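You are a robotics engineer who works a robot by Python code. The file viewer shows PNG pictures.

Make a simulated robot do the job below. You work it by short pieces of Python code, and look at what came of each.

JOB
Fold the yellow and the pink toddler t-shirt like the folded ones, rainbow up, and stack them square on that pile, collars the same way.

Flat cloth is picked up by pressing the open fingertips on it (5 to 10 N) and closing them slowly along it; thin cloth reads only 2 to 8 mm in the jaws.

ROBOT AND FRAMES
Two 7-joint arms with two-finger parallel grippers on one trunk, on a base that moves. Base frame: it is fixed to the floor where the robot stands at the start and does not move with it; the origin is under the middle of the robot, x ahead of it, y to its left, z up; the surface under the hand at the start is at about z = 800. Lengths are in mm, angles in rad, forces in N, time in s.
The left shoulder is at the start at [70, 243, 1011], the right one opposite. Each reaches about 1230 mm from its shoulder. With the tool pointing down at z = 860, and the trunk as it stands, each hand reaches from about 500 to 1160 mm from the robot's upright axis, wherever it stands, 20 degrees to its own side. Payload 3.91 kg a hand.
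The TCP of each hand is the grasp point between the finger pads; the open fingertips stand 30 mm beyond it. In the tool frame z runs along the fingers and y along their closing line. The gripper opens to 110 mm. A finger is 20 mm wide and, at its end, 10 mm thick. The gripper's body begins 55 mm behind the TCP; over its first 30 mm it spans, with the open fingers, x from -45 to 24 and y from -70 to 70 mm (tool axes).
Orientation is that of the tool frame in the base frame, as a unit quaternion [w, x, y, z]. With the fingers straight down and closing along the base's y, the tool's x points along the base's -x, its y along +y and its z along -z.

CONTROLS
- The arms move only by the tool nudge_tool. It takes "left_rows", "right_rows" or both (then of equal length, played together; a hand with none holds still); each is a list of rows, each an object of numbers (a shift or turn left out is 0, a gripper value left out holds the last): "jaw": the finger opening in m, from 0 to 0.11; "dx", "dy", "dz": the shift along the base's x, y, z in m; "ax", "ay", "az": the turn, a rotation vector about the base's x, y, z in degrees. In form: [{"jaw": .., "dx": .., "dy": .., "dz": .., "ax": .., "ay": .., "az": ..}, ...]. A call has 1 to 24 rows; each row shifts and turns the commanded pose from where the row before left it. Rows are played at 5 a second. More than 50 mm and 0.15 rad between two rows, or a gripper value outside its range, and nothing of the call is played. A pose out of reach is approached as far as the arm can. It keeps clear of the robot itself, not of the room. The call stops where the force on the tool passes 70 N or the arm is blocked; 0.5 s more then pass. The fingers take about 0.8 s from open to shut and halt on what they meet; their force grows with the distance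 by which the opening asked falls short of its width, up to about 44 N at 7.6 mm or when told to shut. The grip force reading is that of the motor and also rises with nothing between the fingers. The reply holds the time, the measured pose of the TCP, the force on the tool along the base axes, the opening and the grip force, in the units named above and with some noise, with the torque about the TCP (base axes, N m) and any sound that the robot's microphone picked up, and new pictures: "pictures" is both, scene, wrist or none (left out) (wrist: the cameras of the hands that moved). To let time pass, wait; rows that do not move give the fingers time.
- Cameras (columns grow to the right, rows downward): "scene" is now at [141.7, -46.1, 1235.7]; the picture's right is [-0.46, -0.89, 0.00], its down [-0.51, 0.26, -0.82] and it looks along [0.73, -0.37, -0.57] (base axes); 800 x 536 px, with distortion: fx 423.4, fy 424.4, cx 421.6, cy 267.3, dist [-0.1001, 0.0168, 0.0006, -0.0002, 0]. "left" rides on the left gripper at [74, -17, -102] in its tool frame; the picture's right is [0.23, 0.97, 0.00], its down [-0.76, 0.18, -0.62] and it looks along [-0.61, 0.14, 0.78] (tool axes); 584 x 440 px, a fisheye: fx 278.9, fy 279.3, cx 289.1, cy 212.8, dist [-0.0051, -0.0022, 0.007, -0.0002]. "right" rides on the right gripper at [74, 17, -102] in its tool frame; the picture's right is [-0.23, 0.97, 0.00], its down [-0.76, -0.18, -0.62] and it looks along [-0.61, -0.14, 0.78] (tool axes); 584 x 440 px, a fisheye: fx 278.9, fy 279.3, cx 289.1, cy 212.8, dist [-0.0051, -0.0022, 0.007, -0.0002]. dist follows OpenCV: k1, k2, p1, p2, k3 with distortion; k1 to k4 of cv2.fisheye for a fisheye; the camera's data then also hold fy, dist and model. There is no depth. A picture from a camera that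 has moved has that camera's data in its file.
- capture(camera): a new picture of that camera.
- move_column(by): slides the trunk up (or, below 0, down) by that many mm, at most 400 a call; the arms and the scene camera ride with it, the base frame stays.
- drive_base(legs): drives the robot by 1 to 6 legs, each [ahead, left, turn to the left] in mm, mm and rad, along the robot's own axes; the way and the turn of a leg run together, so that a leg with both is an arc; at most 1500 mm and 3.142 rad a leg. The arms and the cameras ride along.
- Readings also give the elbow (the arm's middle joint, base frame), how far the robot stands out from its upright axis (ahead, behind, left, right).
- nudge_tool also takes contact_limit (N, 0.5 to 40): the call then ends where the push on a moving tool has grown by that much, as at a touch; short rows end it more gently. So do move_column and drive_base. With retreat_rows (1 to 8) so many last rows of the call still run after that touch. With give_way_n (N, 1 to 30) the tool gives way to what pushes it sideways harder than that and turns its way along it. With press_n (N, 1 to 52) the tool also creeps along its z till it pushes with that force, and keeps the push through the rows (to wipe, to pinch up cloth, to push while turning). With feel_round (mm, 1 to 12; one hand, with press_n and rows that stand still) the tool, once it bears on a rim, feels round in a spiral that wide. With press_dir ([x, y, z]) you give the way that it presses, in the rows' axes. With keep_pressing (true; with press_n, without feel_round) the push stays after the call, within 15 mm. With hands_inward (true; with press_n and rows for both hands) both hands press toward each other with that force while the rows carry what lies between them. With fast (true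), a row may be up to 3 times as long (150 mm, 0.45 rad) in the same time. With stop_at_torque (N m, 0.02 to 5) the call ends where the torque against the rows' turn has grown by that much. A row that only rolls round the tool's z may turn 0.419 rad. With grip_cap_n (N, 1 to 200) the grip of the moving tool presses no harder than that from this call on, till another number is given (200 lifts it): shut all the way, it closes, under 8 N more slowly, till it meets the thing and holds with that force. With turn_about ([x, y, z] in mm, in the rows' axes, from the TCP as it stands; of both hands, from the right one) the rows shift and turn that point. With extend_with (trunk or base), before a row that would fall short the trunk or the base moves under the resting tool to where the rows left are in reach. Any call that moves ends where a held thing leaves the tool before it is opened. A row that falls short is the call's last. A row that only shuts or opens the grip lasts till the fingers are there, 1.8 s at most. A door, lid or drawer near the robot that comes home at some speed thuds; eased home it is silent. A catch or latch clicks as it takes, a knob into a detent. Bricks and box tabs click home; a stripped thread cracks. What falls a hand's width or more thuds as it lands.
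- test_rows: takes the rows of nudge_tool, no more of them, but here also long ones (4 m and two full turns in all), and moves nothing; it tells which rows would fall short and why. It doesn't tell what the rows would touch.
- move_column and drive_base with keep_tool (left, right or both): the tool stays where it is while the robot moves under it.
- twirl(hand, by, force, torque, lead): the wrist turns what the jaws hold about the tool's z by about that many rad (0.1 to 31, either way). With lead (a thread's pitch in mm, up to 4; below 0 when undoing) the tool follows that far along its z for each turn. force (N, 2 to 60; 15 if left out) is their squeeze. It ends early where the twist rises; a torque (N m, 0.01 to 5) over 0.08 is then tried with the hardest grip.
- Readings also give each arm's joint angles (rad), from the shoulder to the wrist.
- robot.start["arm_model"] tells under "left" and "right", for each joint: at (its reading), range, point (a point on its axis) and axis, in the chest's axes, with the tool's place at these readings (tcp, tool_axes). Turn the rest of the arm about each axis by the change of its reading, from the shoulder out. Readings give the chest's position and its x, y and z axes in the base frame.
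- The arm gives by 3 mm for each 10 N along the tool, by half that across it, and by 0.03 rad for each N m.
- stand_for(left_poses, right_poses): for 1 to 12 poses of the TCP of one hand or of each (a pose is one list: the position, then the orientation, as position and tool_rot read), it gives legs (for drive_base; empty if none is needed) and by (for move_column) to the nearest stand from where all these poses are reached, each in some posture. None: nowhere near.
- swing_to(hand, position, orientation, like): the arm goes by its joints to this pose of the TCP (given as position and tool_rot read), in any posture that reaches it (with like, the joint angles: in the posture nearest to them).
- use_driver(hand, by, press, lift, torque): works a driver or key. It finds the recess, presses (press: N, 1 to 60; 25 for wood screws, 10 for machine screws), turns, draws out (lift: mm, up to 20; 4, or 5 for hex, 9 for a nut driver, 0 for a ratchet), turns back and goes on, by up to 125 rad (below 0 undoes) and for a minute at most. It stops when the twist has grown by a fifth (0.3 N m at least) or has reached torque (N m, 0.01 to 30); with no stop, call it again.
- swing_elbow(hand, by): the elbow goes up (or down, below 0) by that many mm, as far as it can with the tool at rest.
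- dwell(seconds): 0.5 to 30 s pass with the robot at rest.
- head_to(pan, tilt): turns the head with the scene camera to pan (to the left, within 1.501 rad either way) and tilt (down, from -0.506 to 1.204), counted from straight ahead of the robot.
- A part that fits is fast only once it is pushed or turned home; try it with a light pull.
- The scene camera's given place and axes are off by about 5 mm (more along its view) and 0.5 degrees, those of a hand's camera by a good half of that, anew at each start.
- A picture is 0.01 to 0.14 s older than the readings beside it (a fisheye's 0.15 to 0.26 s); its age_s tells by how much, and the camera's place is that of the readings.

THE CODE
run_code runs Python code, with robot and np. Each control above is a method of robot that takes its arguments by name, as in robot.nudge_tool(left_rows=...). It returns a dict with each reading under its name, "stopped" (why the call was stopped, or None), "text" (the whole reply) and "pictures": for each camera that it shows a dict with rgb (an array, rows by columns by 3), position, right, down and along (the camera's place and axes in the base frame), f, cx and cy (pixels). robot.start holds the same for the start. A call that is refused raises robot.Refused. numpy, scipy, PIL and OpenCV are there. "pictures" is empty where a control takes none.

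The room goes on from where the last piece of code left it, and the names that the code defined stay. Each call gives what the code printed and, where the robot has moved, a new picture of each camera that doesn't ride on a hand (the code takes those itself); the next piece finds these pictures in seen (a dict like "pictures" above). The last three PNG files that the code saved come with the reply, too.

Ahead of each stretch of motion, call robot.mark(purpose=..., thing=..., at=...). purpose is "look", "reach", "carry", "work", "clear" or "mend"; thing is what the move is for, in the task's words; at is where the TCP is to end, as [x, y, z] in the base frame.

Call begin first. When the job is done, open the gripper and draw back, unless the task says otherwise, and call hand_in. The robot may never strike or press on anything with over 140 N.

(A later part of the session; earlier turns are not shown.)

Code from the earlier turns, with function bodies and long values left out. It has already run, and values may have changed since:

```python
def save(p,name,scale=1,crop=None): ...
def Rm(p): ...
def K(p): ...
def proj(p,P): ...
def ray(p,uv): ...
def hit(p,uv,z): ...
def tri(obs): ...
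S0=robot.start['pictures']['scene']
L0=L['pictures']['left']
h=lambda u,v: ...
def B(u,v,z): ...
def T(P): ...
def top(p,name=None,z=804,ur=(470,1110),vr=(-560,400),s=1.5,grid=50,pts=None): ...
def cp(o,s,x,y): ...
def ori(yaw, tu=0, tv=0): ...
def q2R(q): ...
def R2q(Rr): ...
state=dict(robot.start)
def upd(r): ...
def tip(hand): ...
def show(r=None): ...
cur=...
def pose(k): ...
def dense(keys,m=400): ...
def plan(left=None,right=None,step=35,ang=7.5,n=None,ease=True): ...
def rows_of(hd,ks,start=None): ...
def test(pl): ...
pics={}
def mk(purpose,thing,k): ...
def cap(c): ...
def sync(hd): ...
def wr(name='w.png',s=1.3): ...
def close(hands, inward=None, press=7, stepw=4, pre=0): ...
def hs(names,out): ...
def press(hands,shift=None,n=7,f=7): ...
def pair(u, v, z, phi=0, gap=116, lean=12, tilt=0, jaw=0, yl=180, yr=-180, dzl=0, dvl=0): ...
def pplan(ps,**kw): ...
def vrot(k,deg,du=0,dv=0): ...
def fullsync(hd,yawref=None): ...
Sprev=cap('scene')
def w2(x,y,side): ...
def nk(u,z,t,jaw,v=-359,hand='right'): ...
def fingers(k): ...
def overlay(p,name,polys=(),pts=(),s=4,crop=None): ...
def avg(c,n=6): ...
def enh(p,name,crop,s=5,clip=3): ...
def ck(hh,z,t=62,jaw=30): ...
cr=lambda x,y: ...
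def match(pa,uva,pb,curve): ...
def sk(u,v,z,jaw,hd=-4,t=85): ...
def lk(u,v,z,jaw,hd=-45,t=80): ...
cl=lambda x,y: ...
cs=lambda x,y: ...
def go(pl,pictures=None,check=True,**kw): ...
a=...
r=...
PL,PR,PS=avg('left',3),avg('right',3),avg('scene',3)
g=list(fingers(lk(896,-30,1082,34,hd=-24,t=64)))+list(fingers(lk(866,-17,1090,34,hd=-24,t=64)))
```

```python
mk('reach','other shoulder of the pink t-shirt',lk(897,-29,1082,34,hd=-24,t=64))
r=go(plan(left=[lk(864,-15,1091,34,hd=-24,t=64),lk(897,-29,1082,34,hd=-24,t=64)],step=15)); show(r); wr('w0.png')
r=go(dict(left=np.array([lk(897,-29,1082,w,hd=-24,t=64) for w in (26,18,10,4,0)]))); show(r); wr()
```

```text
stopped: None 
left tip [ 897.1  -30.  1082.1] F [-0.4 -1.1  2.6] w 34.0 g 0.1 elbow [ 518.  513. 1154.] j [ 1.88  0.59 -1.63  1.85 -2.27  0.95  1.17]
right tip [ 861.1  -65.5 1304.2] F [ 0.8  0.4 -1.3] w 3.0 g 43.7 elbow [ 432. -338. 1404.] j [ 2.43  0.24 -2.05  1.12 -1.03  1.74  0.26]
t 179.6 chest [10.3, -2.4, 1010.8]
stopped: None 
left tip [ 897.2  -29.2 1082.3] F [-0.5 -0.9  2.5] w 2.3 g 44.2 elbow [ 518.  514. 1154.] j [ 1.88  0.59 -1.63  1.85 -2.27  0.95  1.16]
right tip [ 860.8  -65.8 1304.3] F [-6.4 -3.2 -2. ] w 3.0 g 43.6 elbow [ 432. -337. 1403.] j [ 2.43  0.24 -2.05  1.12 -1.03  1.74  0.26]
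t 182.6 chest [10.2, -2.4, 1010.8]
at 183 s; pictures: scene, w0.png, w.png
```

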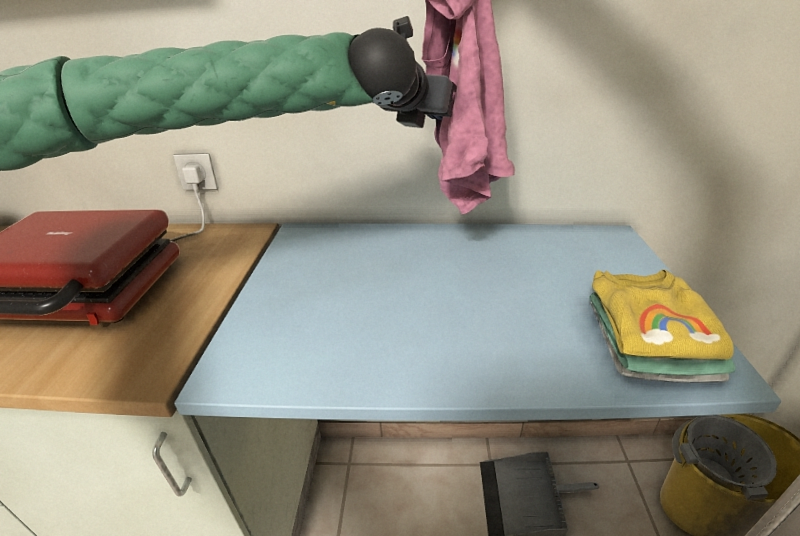

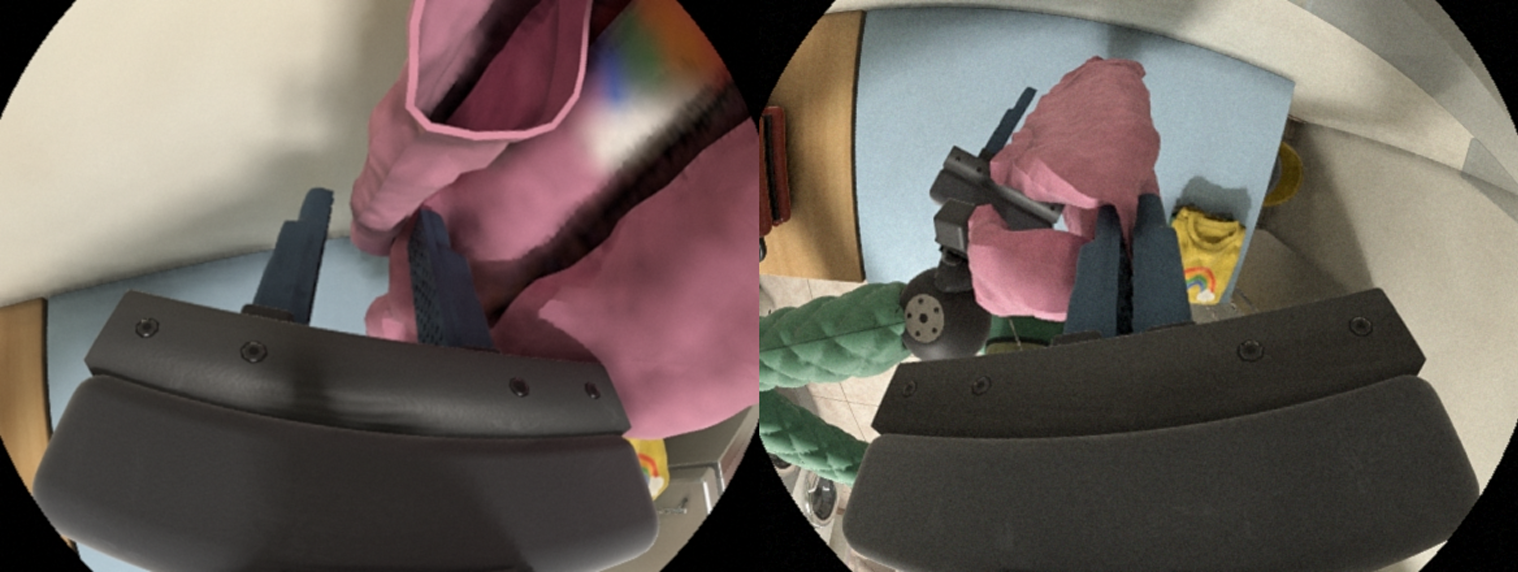

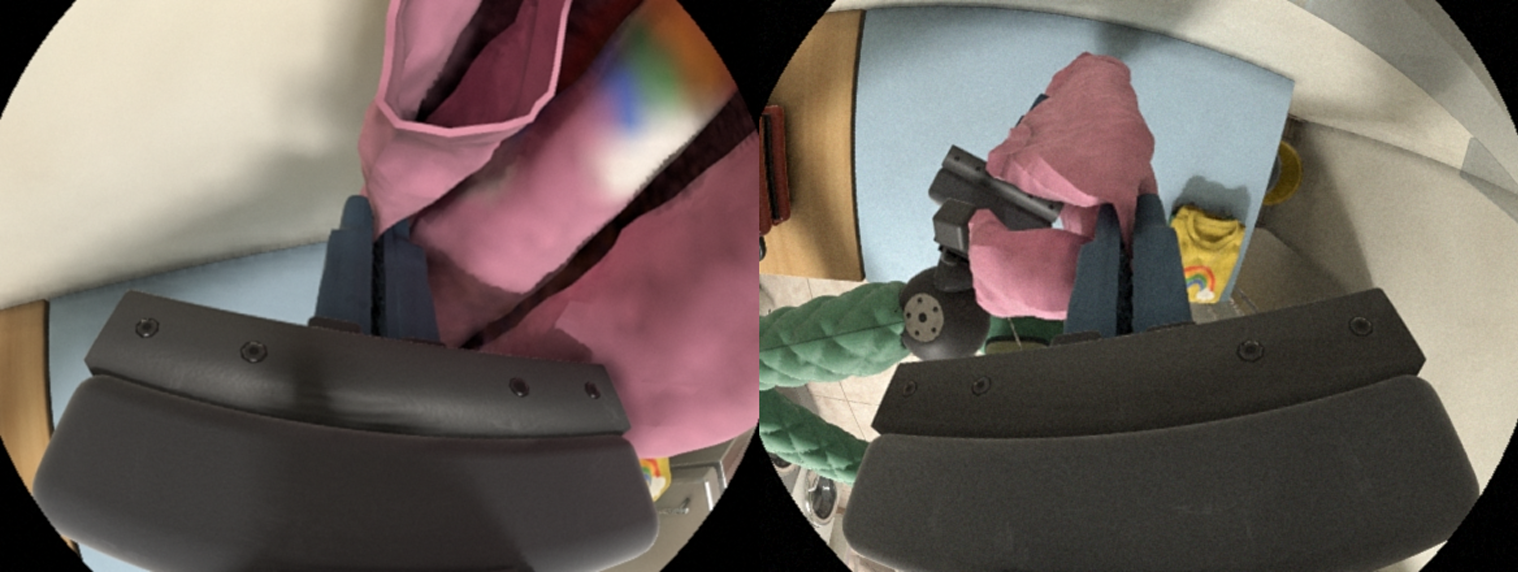

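```python
mk('work','spread the pink t-shirt by its shoulders',[850,165,1225,90,15,-5,0])
pl=plan(left=[[875,40,1105,135,45,-32,0],[855,125,1160,105,25,-22,0],[850,165,1225,90,15,-5,0]],right=[[852,-65,1295,-128,14,0,0],[850,-63,1262,-100,15,6,0],[850,-62,1220,-90,15,8,0]],step=22,ang=6)
d=np.linalg.norm(pl['left'][:,:3]-pl['right'][:,:3],axis=1); print(d.round())
r=go(pl); show(r); wr(); save(cap('scene'),'s.png',3,(200,0,600,300))
```

```text
[229. 227. 225. 222. 219. 217. 216. 214. 213. 213. 214. 214. 215. 217.
 221. 225. 227.]
stopped: None 
left tip [ 849.6  163.7 1224.7] F [-0.2 -0.6  0.6] w 2.3 g 44.5 elbow [ 454.  525. 1272.] j [ 2.17  0.62 -1.66  1.44 -1.25  1.64 -0.72]
right tip [ 850.2  -62.6 1219.8] F [ 0.9  0.2 -0.7] w 3.0 g 43.9 elbow [ 455. -458. 1326.] j [ 2.27  0.48 -1.83  1.41 -1.1   1.48 -0.67]
t 187.1 chest [10.3, -2.7, 1010.4]
at 188 s; pictures: scene, w.png, s.png
```

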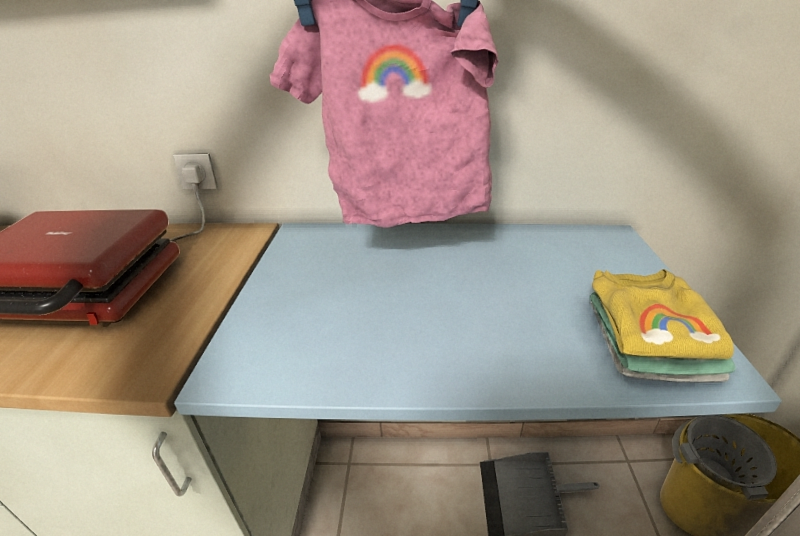

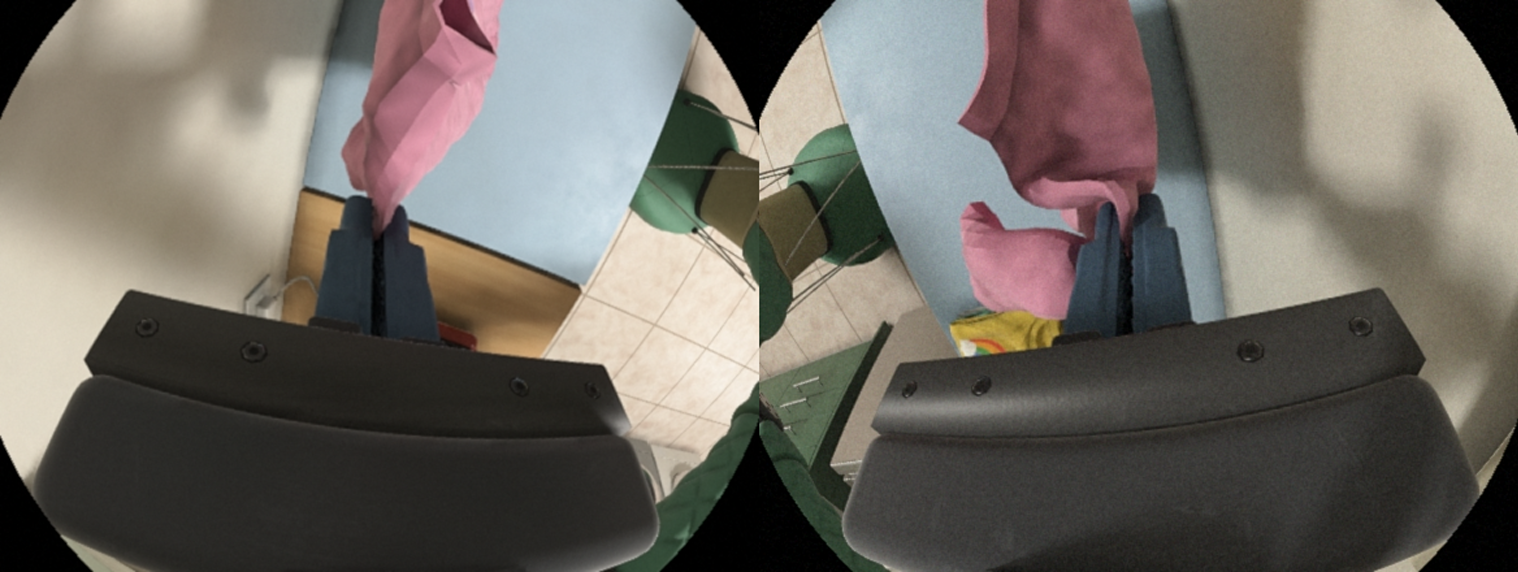

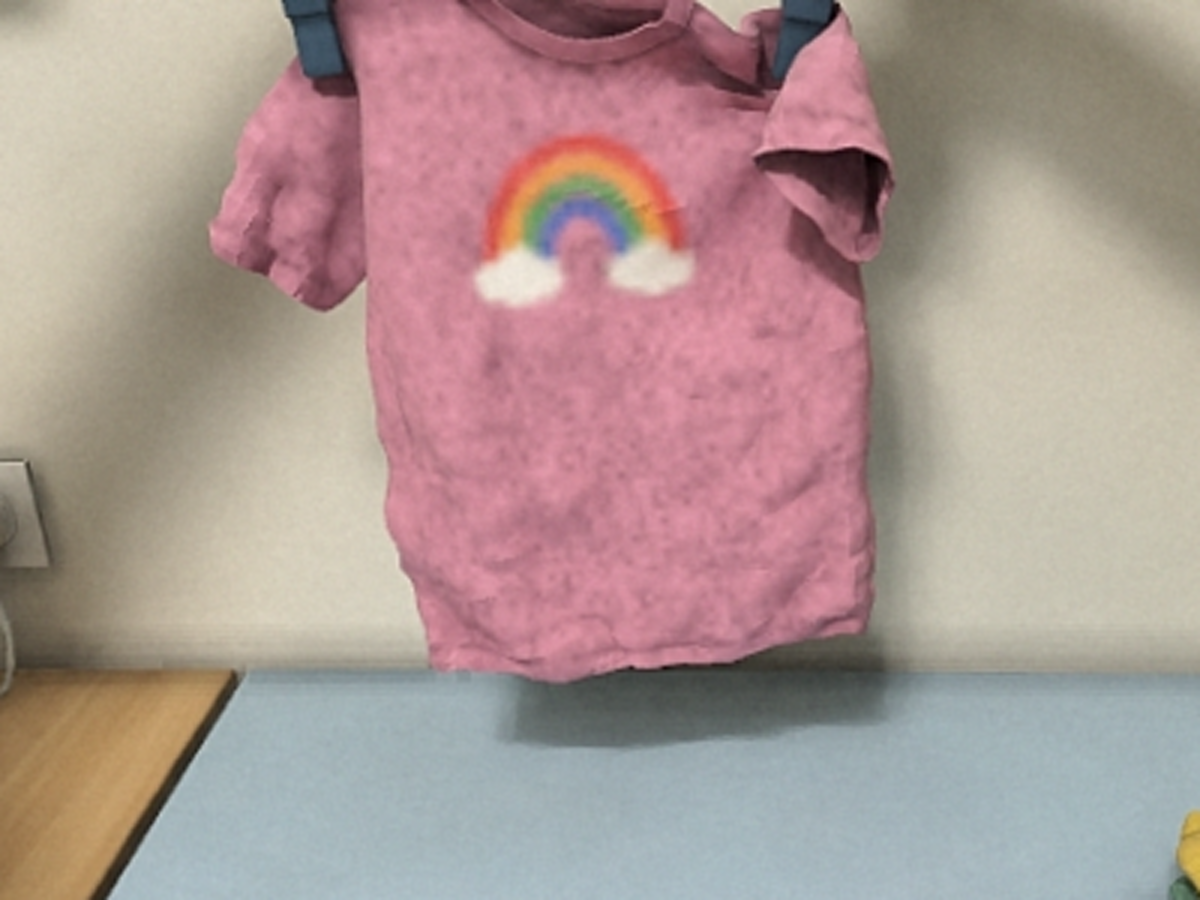

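```python
mk('carry','pink t-shirt, laid face down on the table',[540,168,818,90,35,-5,0])
pl=plan(left=[[905,168,1175,90,12,-5,0]],right=[[905,-66,1160,-30,5,8,0]],step=22,ang=6)
r=go(pl); show(r); wr(); save(cap('scene'),'s.png',3,(200,0,600,300))
```

```text
stopped: None 
left tip [ 904.6  166.6 1175. ] F [-0.3 -0.9  0.5] w 2.3 g 43.4 elbow [ 482.  501. 1250.] j [ 2.11  0.56 -1.69  1.33 -1.26  1.62 -0.8 ]
right tip [ 904.9  -67.2 1160.4] F [ 0.5  0.9 -0.4] w 3.0 g 43.5 elbow [ 516. -426. 1259.] j [ 2.09  0.41 -1.71  1.22 -1.13  1.64 -1.8 ]
t 190.4 chest [11.3, -2.9, 1010.4]
at 191 s; pictures: scene, w.png, s.png
```

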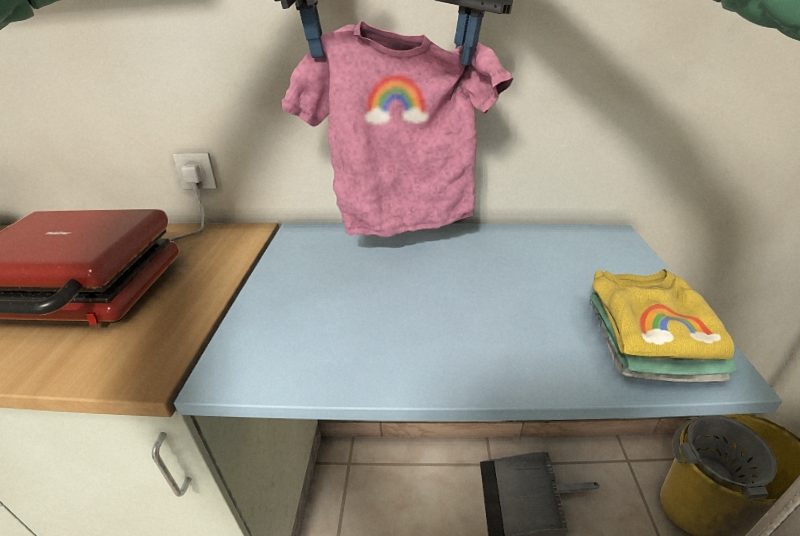

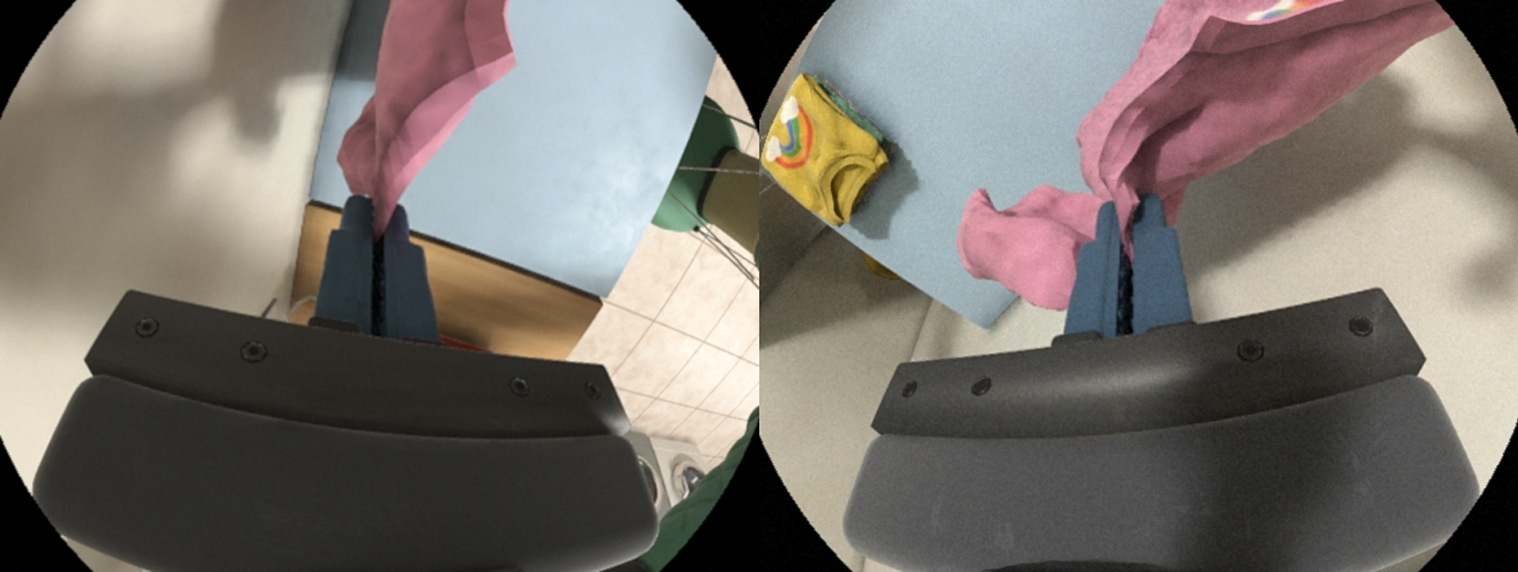

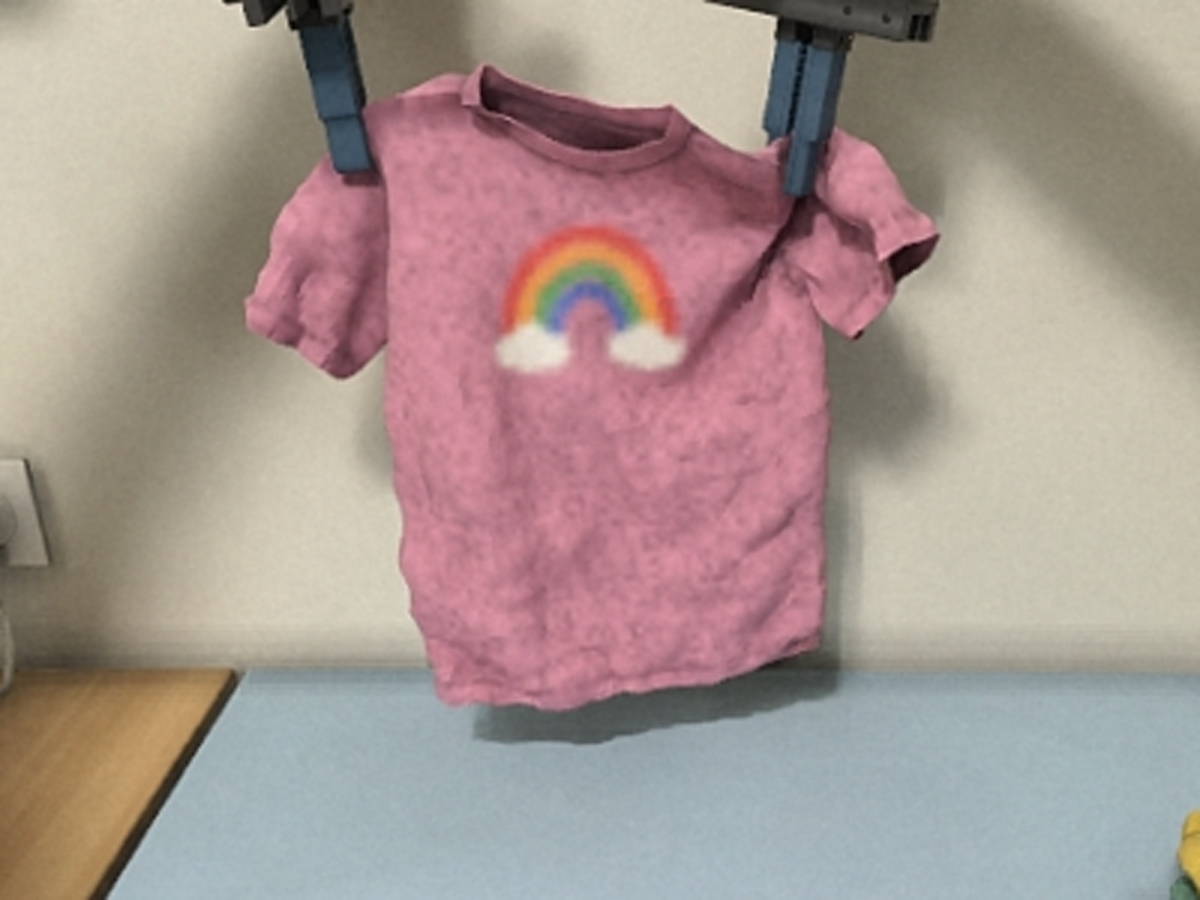

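```python
r=upd(robot.move_column(by=180,keep_tool='both')); show(r); fullsync('left'); fullsync('right')
pl=plan(left=[[905,168,1140,90,12,-5,0],[870,168,1105,90,15,-5,0],[790,168,1040,90,20,-5,0],[700,168,958,90,25,-5,0]],right=[[905,-66,1128,-32,5,8,0],[872,-66,1095,-35,8,8,0],[792,-66,1030,-38,10,8,0],[704,-66,950,-40,12,8,0]],step=26,ang=6)
r=go(pl); show(r); wr(); save(cap('scene'),'s.png',3,(200,60,620,420))
```

```text
stopped: None 
left tip [ 904.3  166.7 1174.2] F [-0.2 -0.6  0.5] w 2.3 g 43.8 elbow [ 492.  539. 1356.] j [ 1.96  0.65 -1.76  1.52 -1.37  1.42 -0.71]
right tip [ 904.5  -66.8 1158.3] F [ 0.7  0.9 -0.5] w 3.0 g 43.6 elbow [ 532. -465. 1366.] j [ 1.95  0.49 -1.79  1.42 -1.23  1.42 -1.73]
t 194.6 chest [12.3, -3.3, 1188.4]
stopped: None 
left tip [699.9 168.2 958.4] F [-0.  -0.8  1.4] w 2.3 g 43.7 elbow [ 425.  645. 1271.] j [ 1.83  0.9  -1.93  2.22 -1.98  1.17 -0.14]
right tip [703.5 -66.6 951.7] F [ 1.1  0.6 -0.7] w 3.0 g 44.0 elbow [ 496. -555. 1311.] j [ 1.88  0.68 -1.97  2.07 -1.66  1.09 -1.04]
t 198.1 chest [11.2, -2.6, 1190.9]
at 199 s; pictures: scene, w.png, s.png
```

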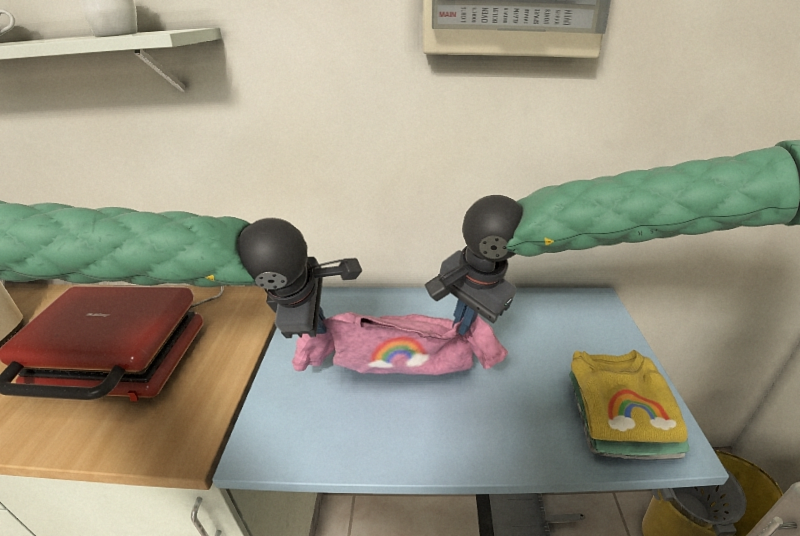

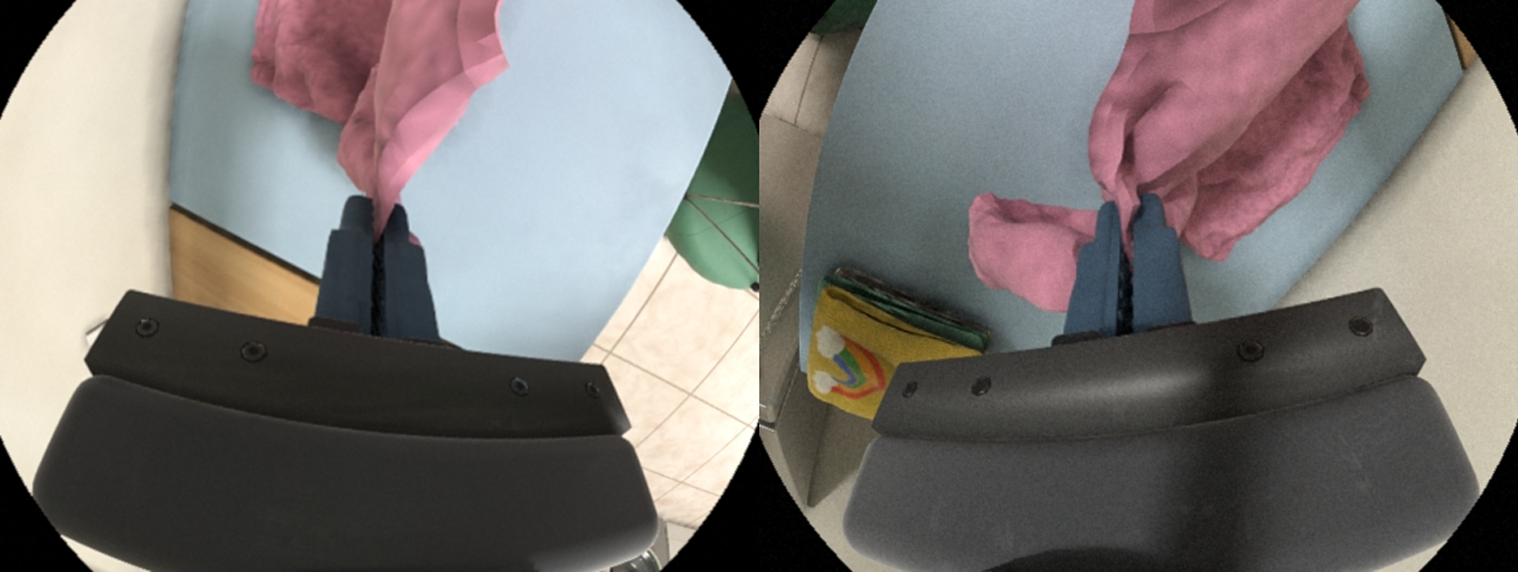

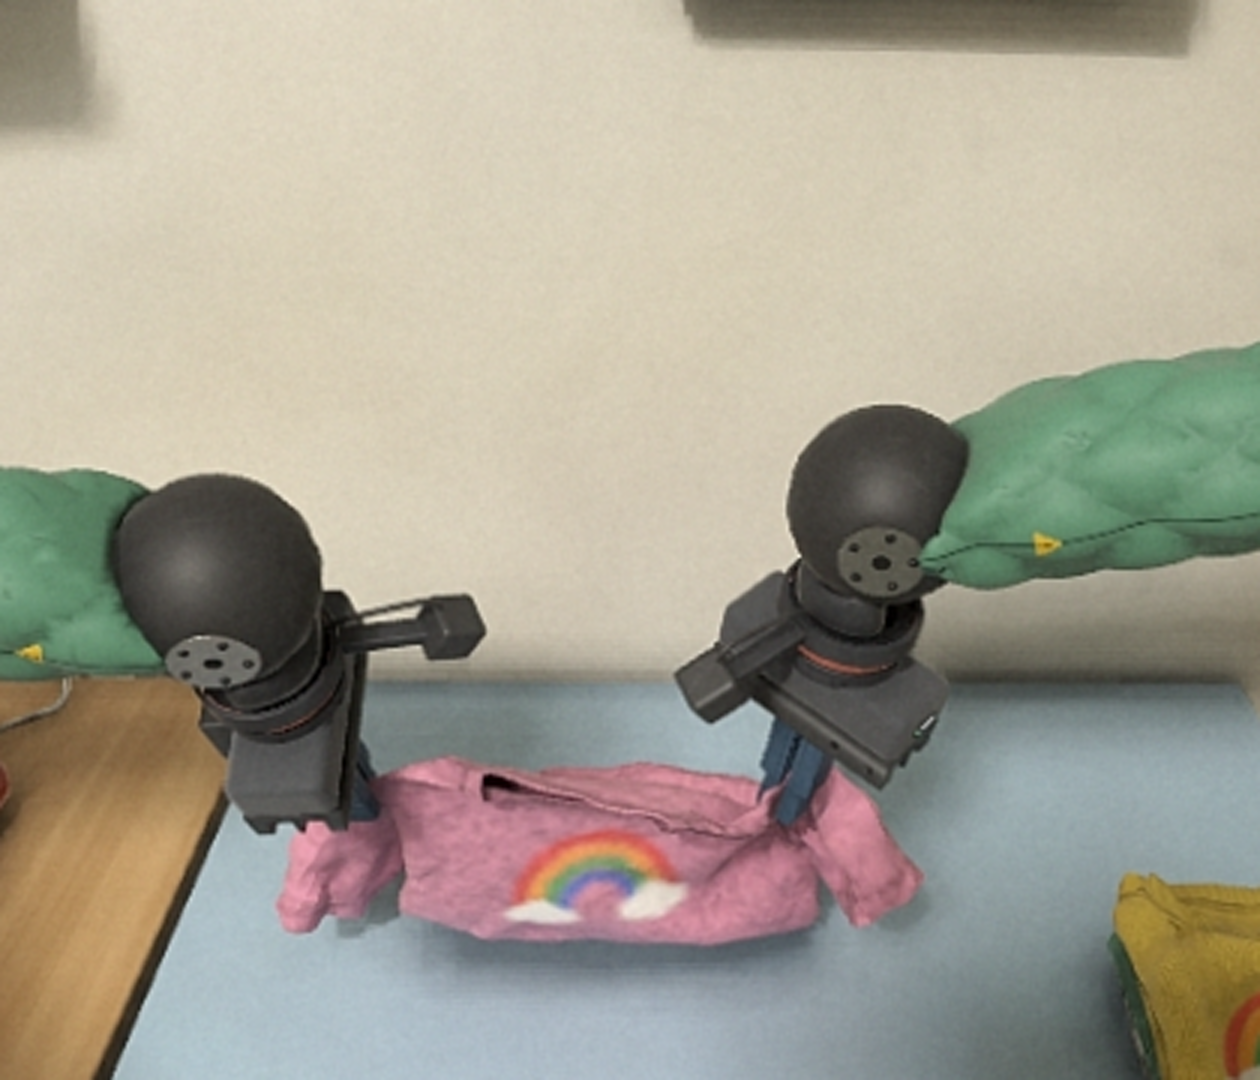

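```python
pl=plan(left=[[615,168,885,90,30,-8,0],[565,169,842,90,34,-8,0],[540,170,817,90,35,-8,0]],right=[[615,-66,882,-42,16,10,0],[562,-68,842,-45,22,10,0],[534,-70,817,-48,28,10,0]],step=22,ang=6)
r=go(pl); show(r)
r=upd(robot.head_to(pan=0.0,tilt=0.80))
wr(); save(cap('scene'),'s.png',2,(150,100,700,500))
top(pics['scene'],'t.png',ur=(440,960),vr=(-260,320),s=2,grid=20,z=806)
```

```text
stopped: None 
left tip [540.7 170.2 816.8] F [-0.2 -1.6  1.8] w 2.3 g 43.8 elbow [ 399.  673. 1155.] j [ 1.51  0.98 -2.08  2.52 -2.72  1.25  0.26]
right tip [535.2 -70.  819. ] F [ 0.9  1.  -0.7] w 3.0 g 43.7 elbow [ 499. -573. 1186.] j [ 1.6   0.72 -2.09  2.46 -2.52  1.23 -0.31]
t 201.9 chest [9.6, -2.0, 1191.2]
at 203 s; pictures: scene, w.png, s.png, t.png
```

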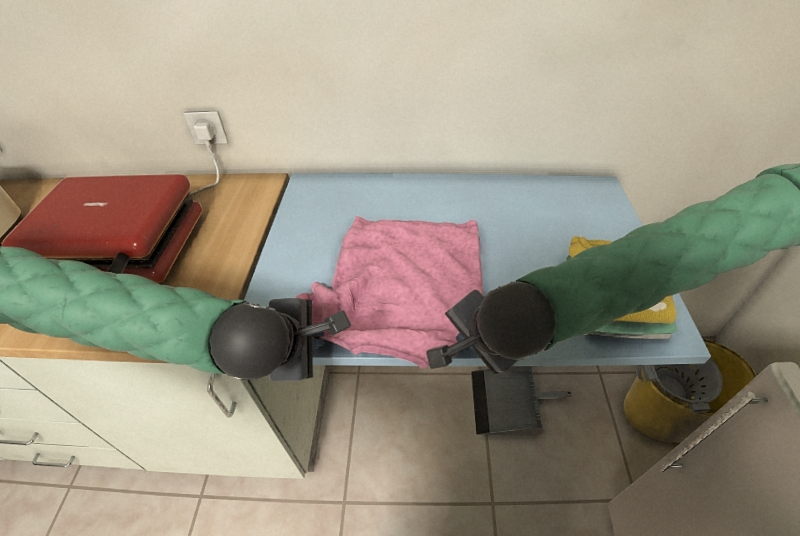

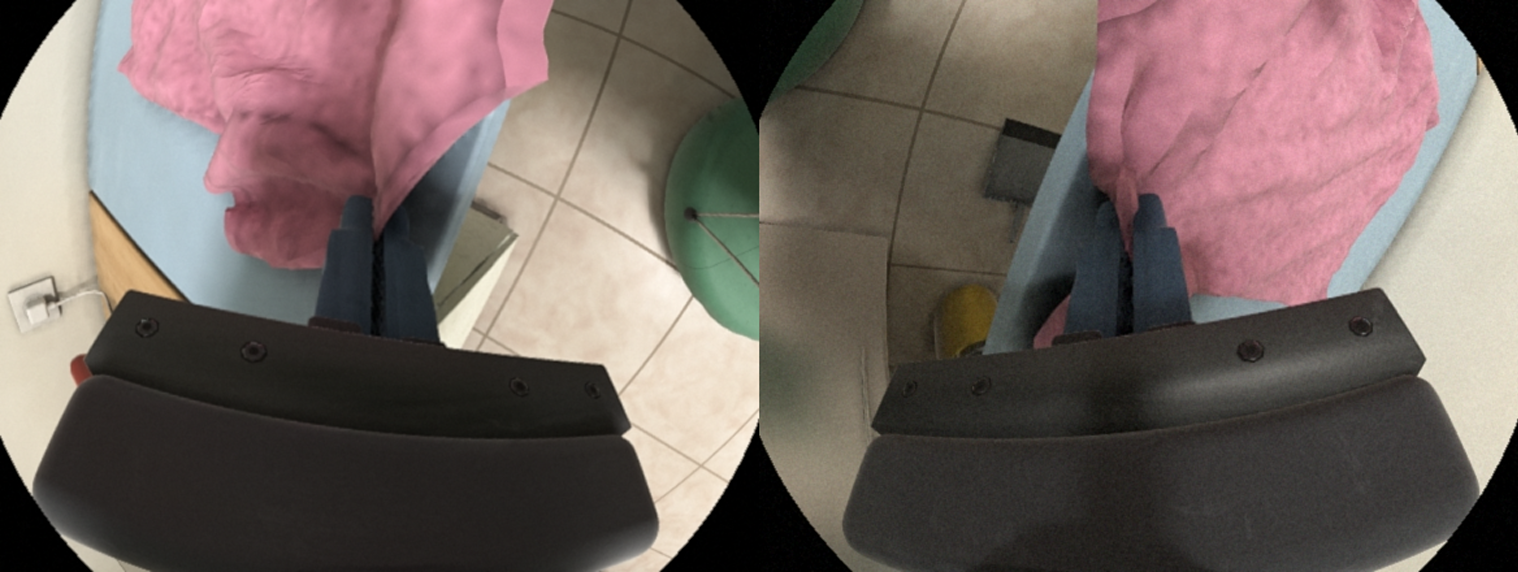

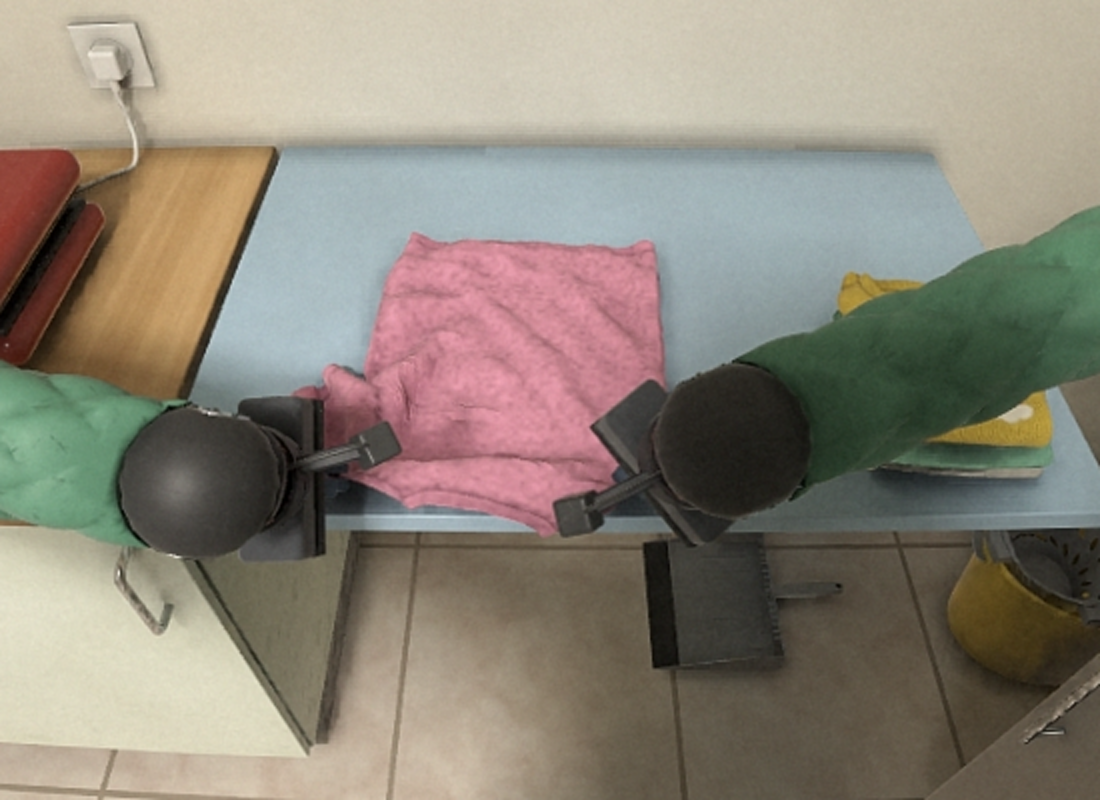

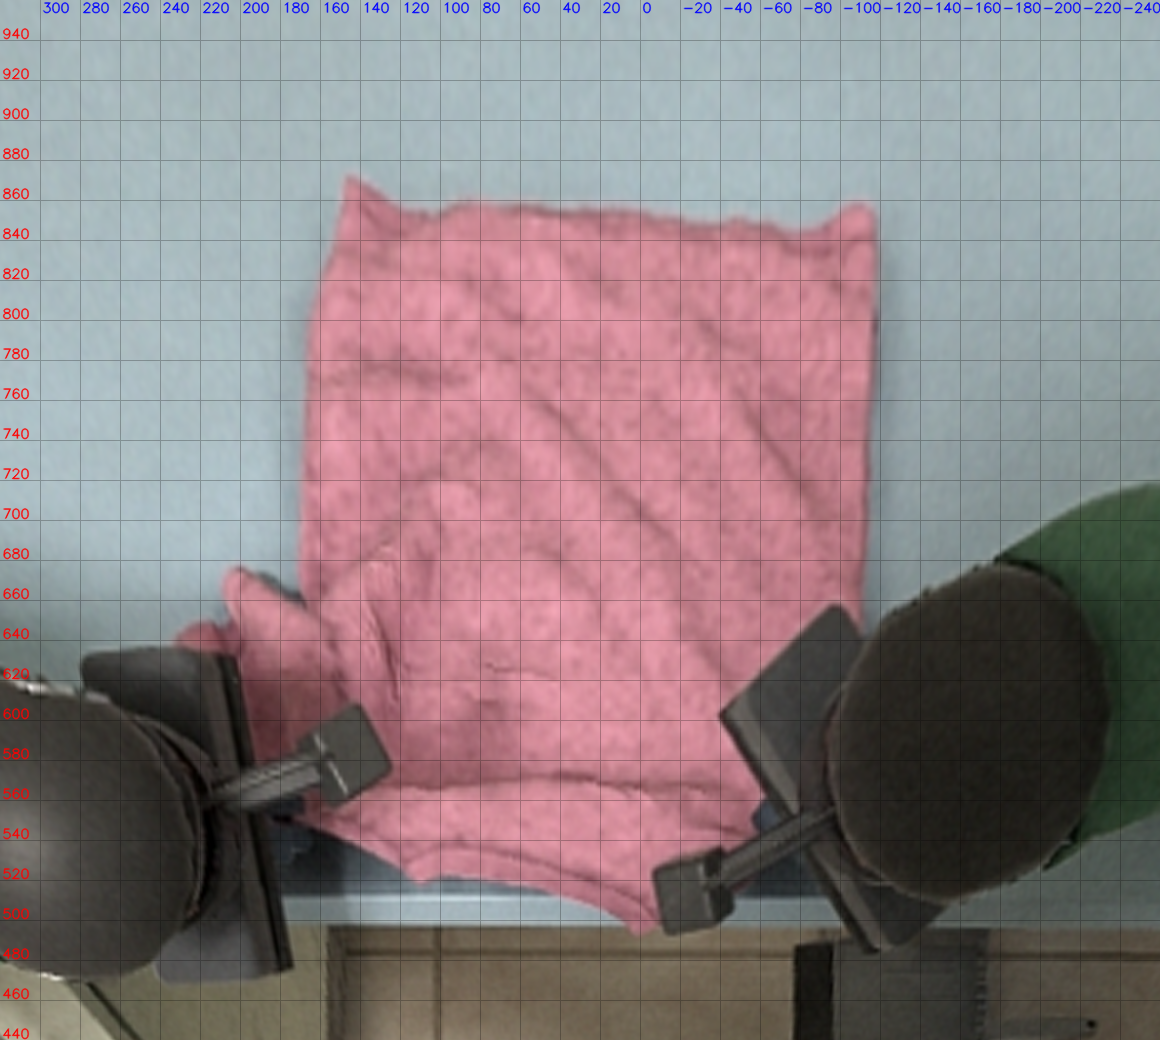

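```python
mk('clear','shoulders of the pink t-shirt',[540,215,930,100,0,-5,32])
r=go(dict(left=np.array([[542,170,819,90,34,-8,14],[545,170,822,90,33,-8,24]]),right=np.array([[534,-70,819,-48,28,10,14],[534,-70,821,-48,28,10,26]])))
pl=plan(left=[[526,176,848,90,24,-8,24],[522,195,890,95,10,-8,28],[560,225,935,110,0,-5,32]],right=[[518,-76,848,-48,22,10,26],[515,-100,895,-58,8,8,30],[560,-135,935,-90,0,5,32]],step=25,ang=7)
r=go(pl); show(r)
wr(); PS=avg('scene',4); save(PS,'s.png',2,(150,100,700,500))
top(PS,'t.png',ur=(440,920),vr=(-260,320),s=2.2,grid=20,z=806)
```

```text
stopped: None 
left tip [560.5 225.1 935.1] F [-0.3  0.4  0.8] w 31.5 g 0.1 elbow [ 360.  696. 1256.] j [ 1.83  1.06 -1.95  2.33 -1.56  1.29  0.02]
right tip [ 561.2 -135.4  936.5] F [ 0.5 -0.  -0.2] w 32.9 g 0.1 elbow [ 440. -629. 1282.] j [ 1.85  0.86 -1.95  2.31 -1.54  1.23 -0.16]
t 206.5 chest [9.7, -2.3, 1190.9]
at 206 s; pictures: scene, w.png, s.png, t.png
```

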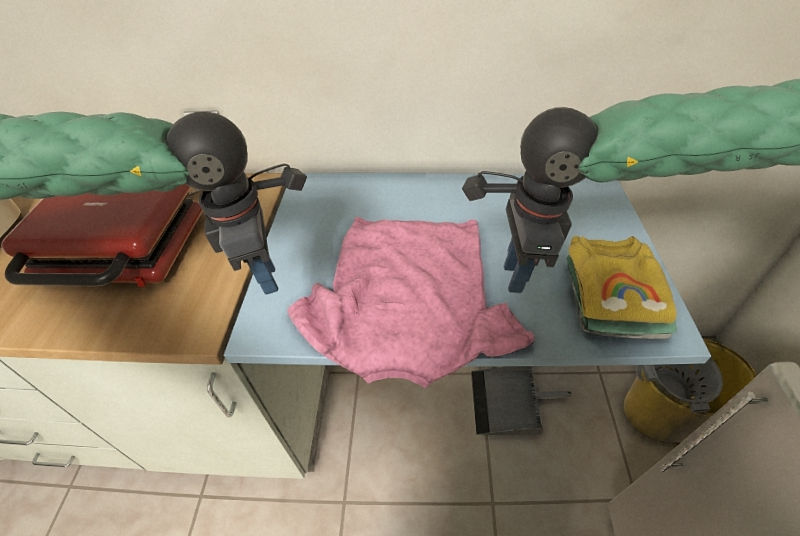

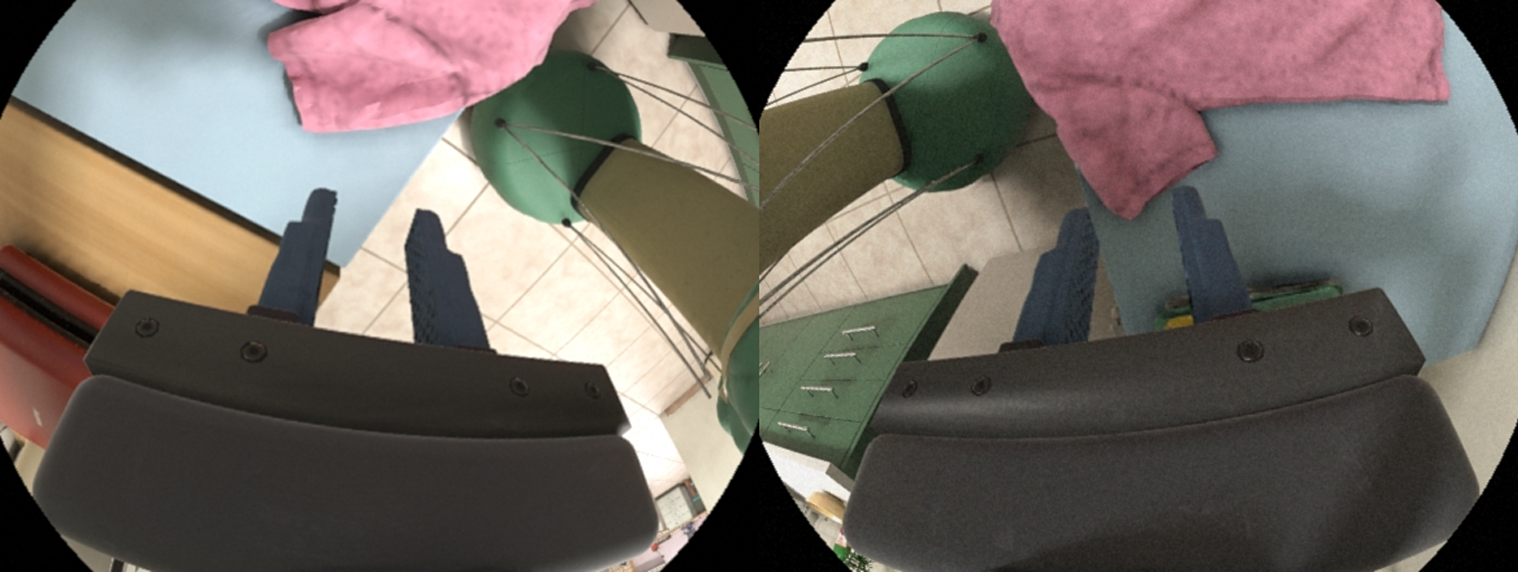

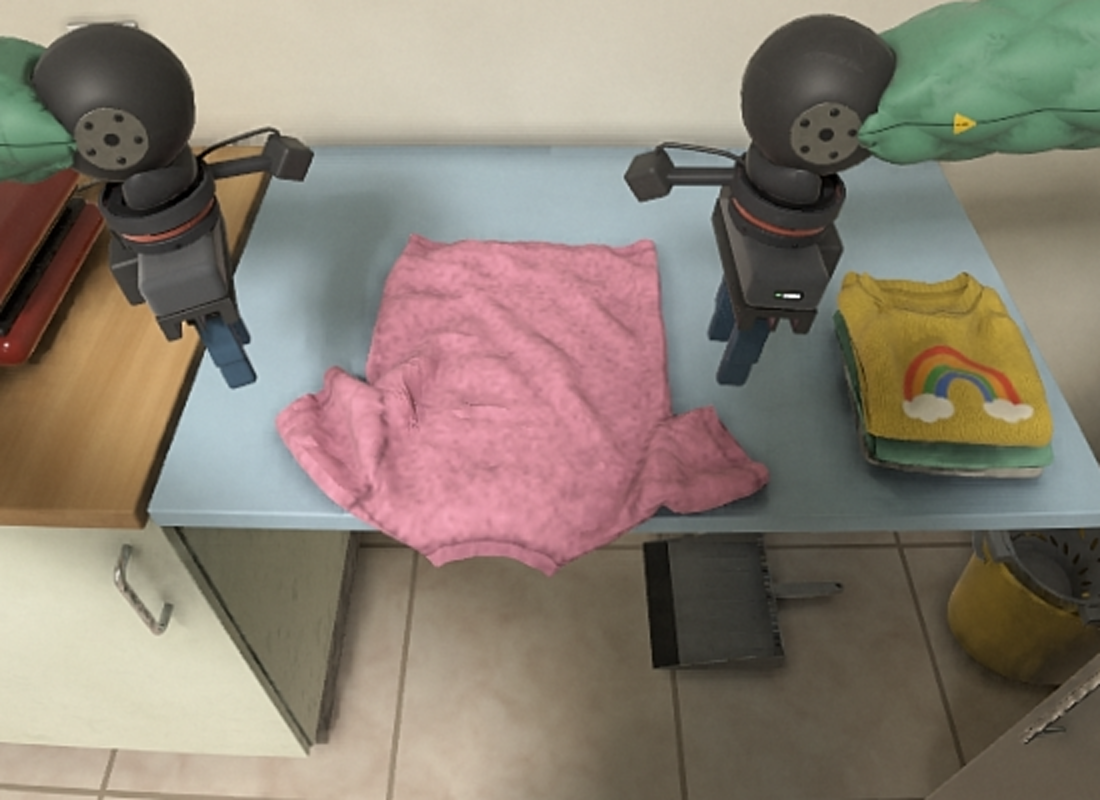

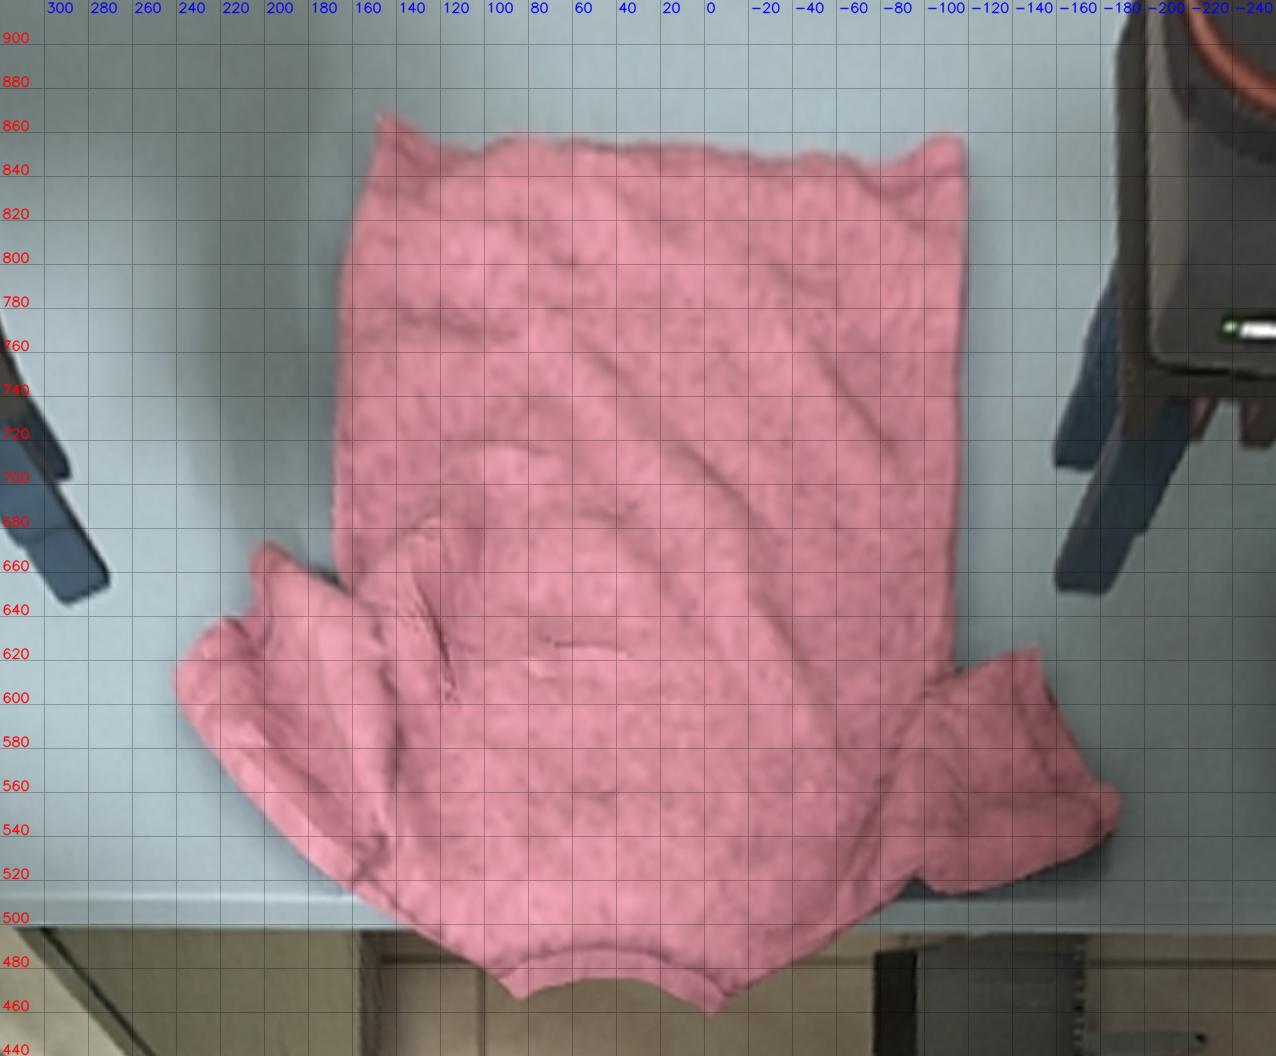

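```python
mk('reach','left sleeve and hem corner of the pink t-shirt',[621,197,802,147,0,0,34])
r=go(plan(left=[[595,212,915,130,0,0,34],[620,198,858,147,0,0,34]],right=[[720,0,935,-145,0,0,32],[826,136,858,-183,0,0,32]],step=32)); show(r)
PL,PR=avg('left',3),avg('right',3)
top(PL,'a.png',ur=(520,720),vr=(90,290),s=4,grid=20,z=808,pts=[tip('left')])
top(PR,'b.png',ur=(720,920),vr=(40,240),s=4,grid=20,z=806,pts=[tip('right')]); hs(['a.png','b.png'],'ab.png'); wr()
```

```text
stopped: None 
left tip [620.4 198.8 858.1] F [-0.4  0.4  0.6] w 34.5 g 0.1 elbow [ 437.  640. 1239.] j [ 1.75  0.88 -2.    2.17 -1.66  1.26  0.71]
right tip [826.5 135.5 859. ] F [ 0.4 -0.1 -0.6] w 32.9 g 0.1 elbow [ 607. -295. 1244.] j [ 1.7   0.16 -1.95  1.41 -1.39  1.24  1.25]
t 210.8 chest [13.2, -0.7, 1189.0]
at 211 s; pictures: scene, b.png, ab.png, w.png
```

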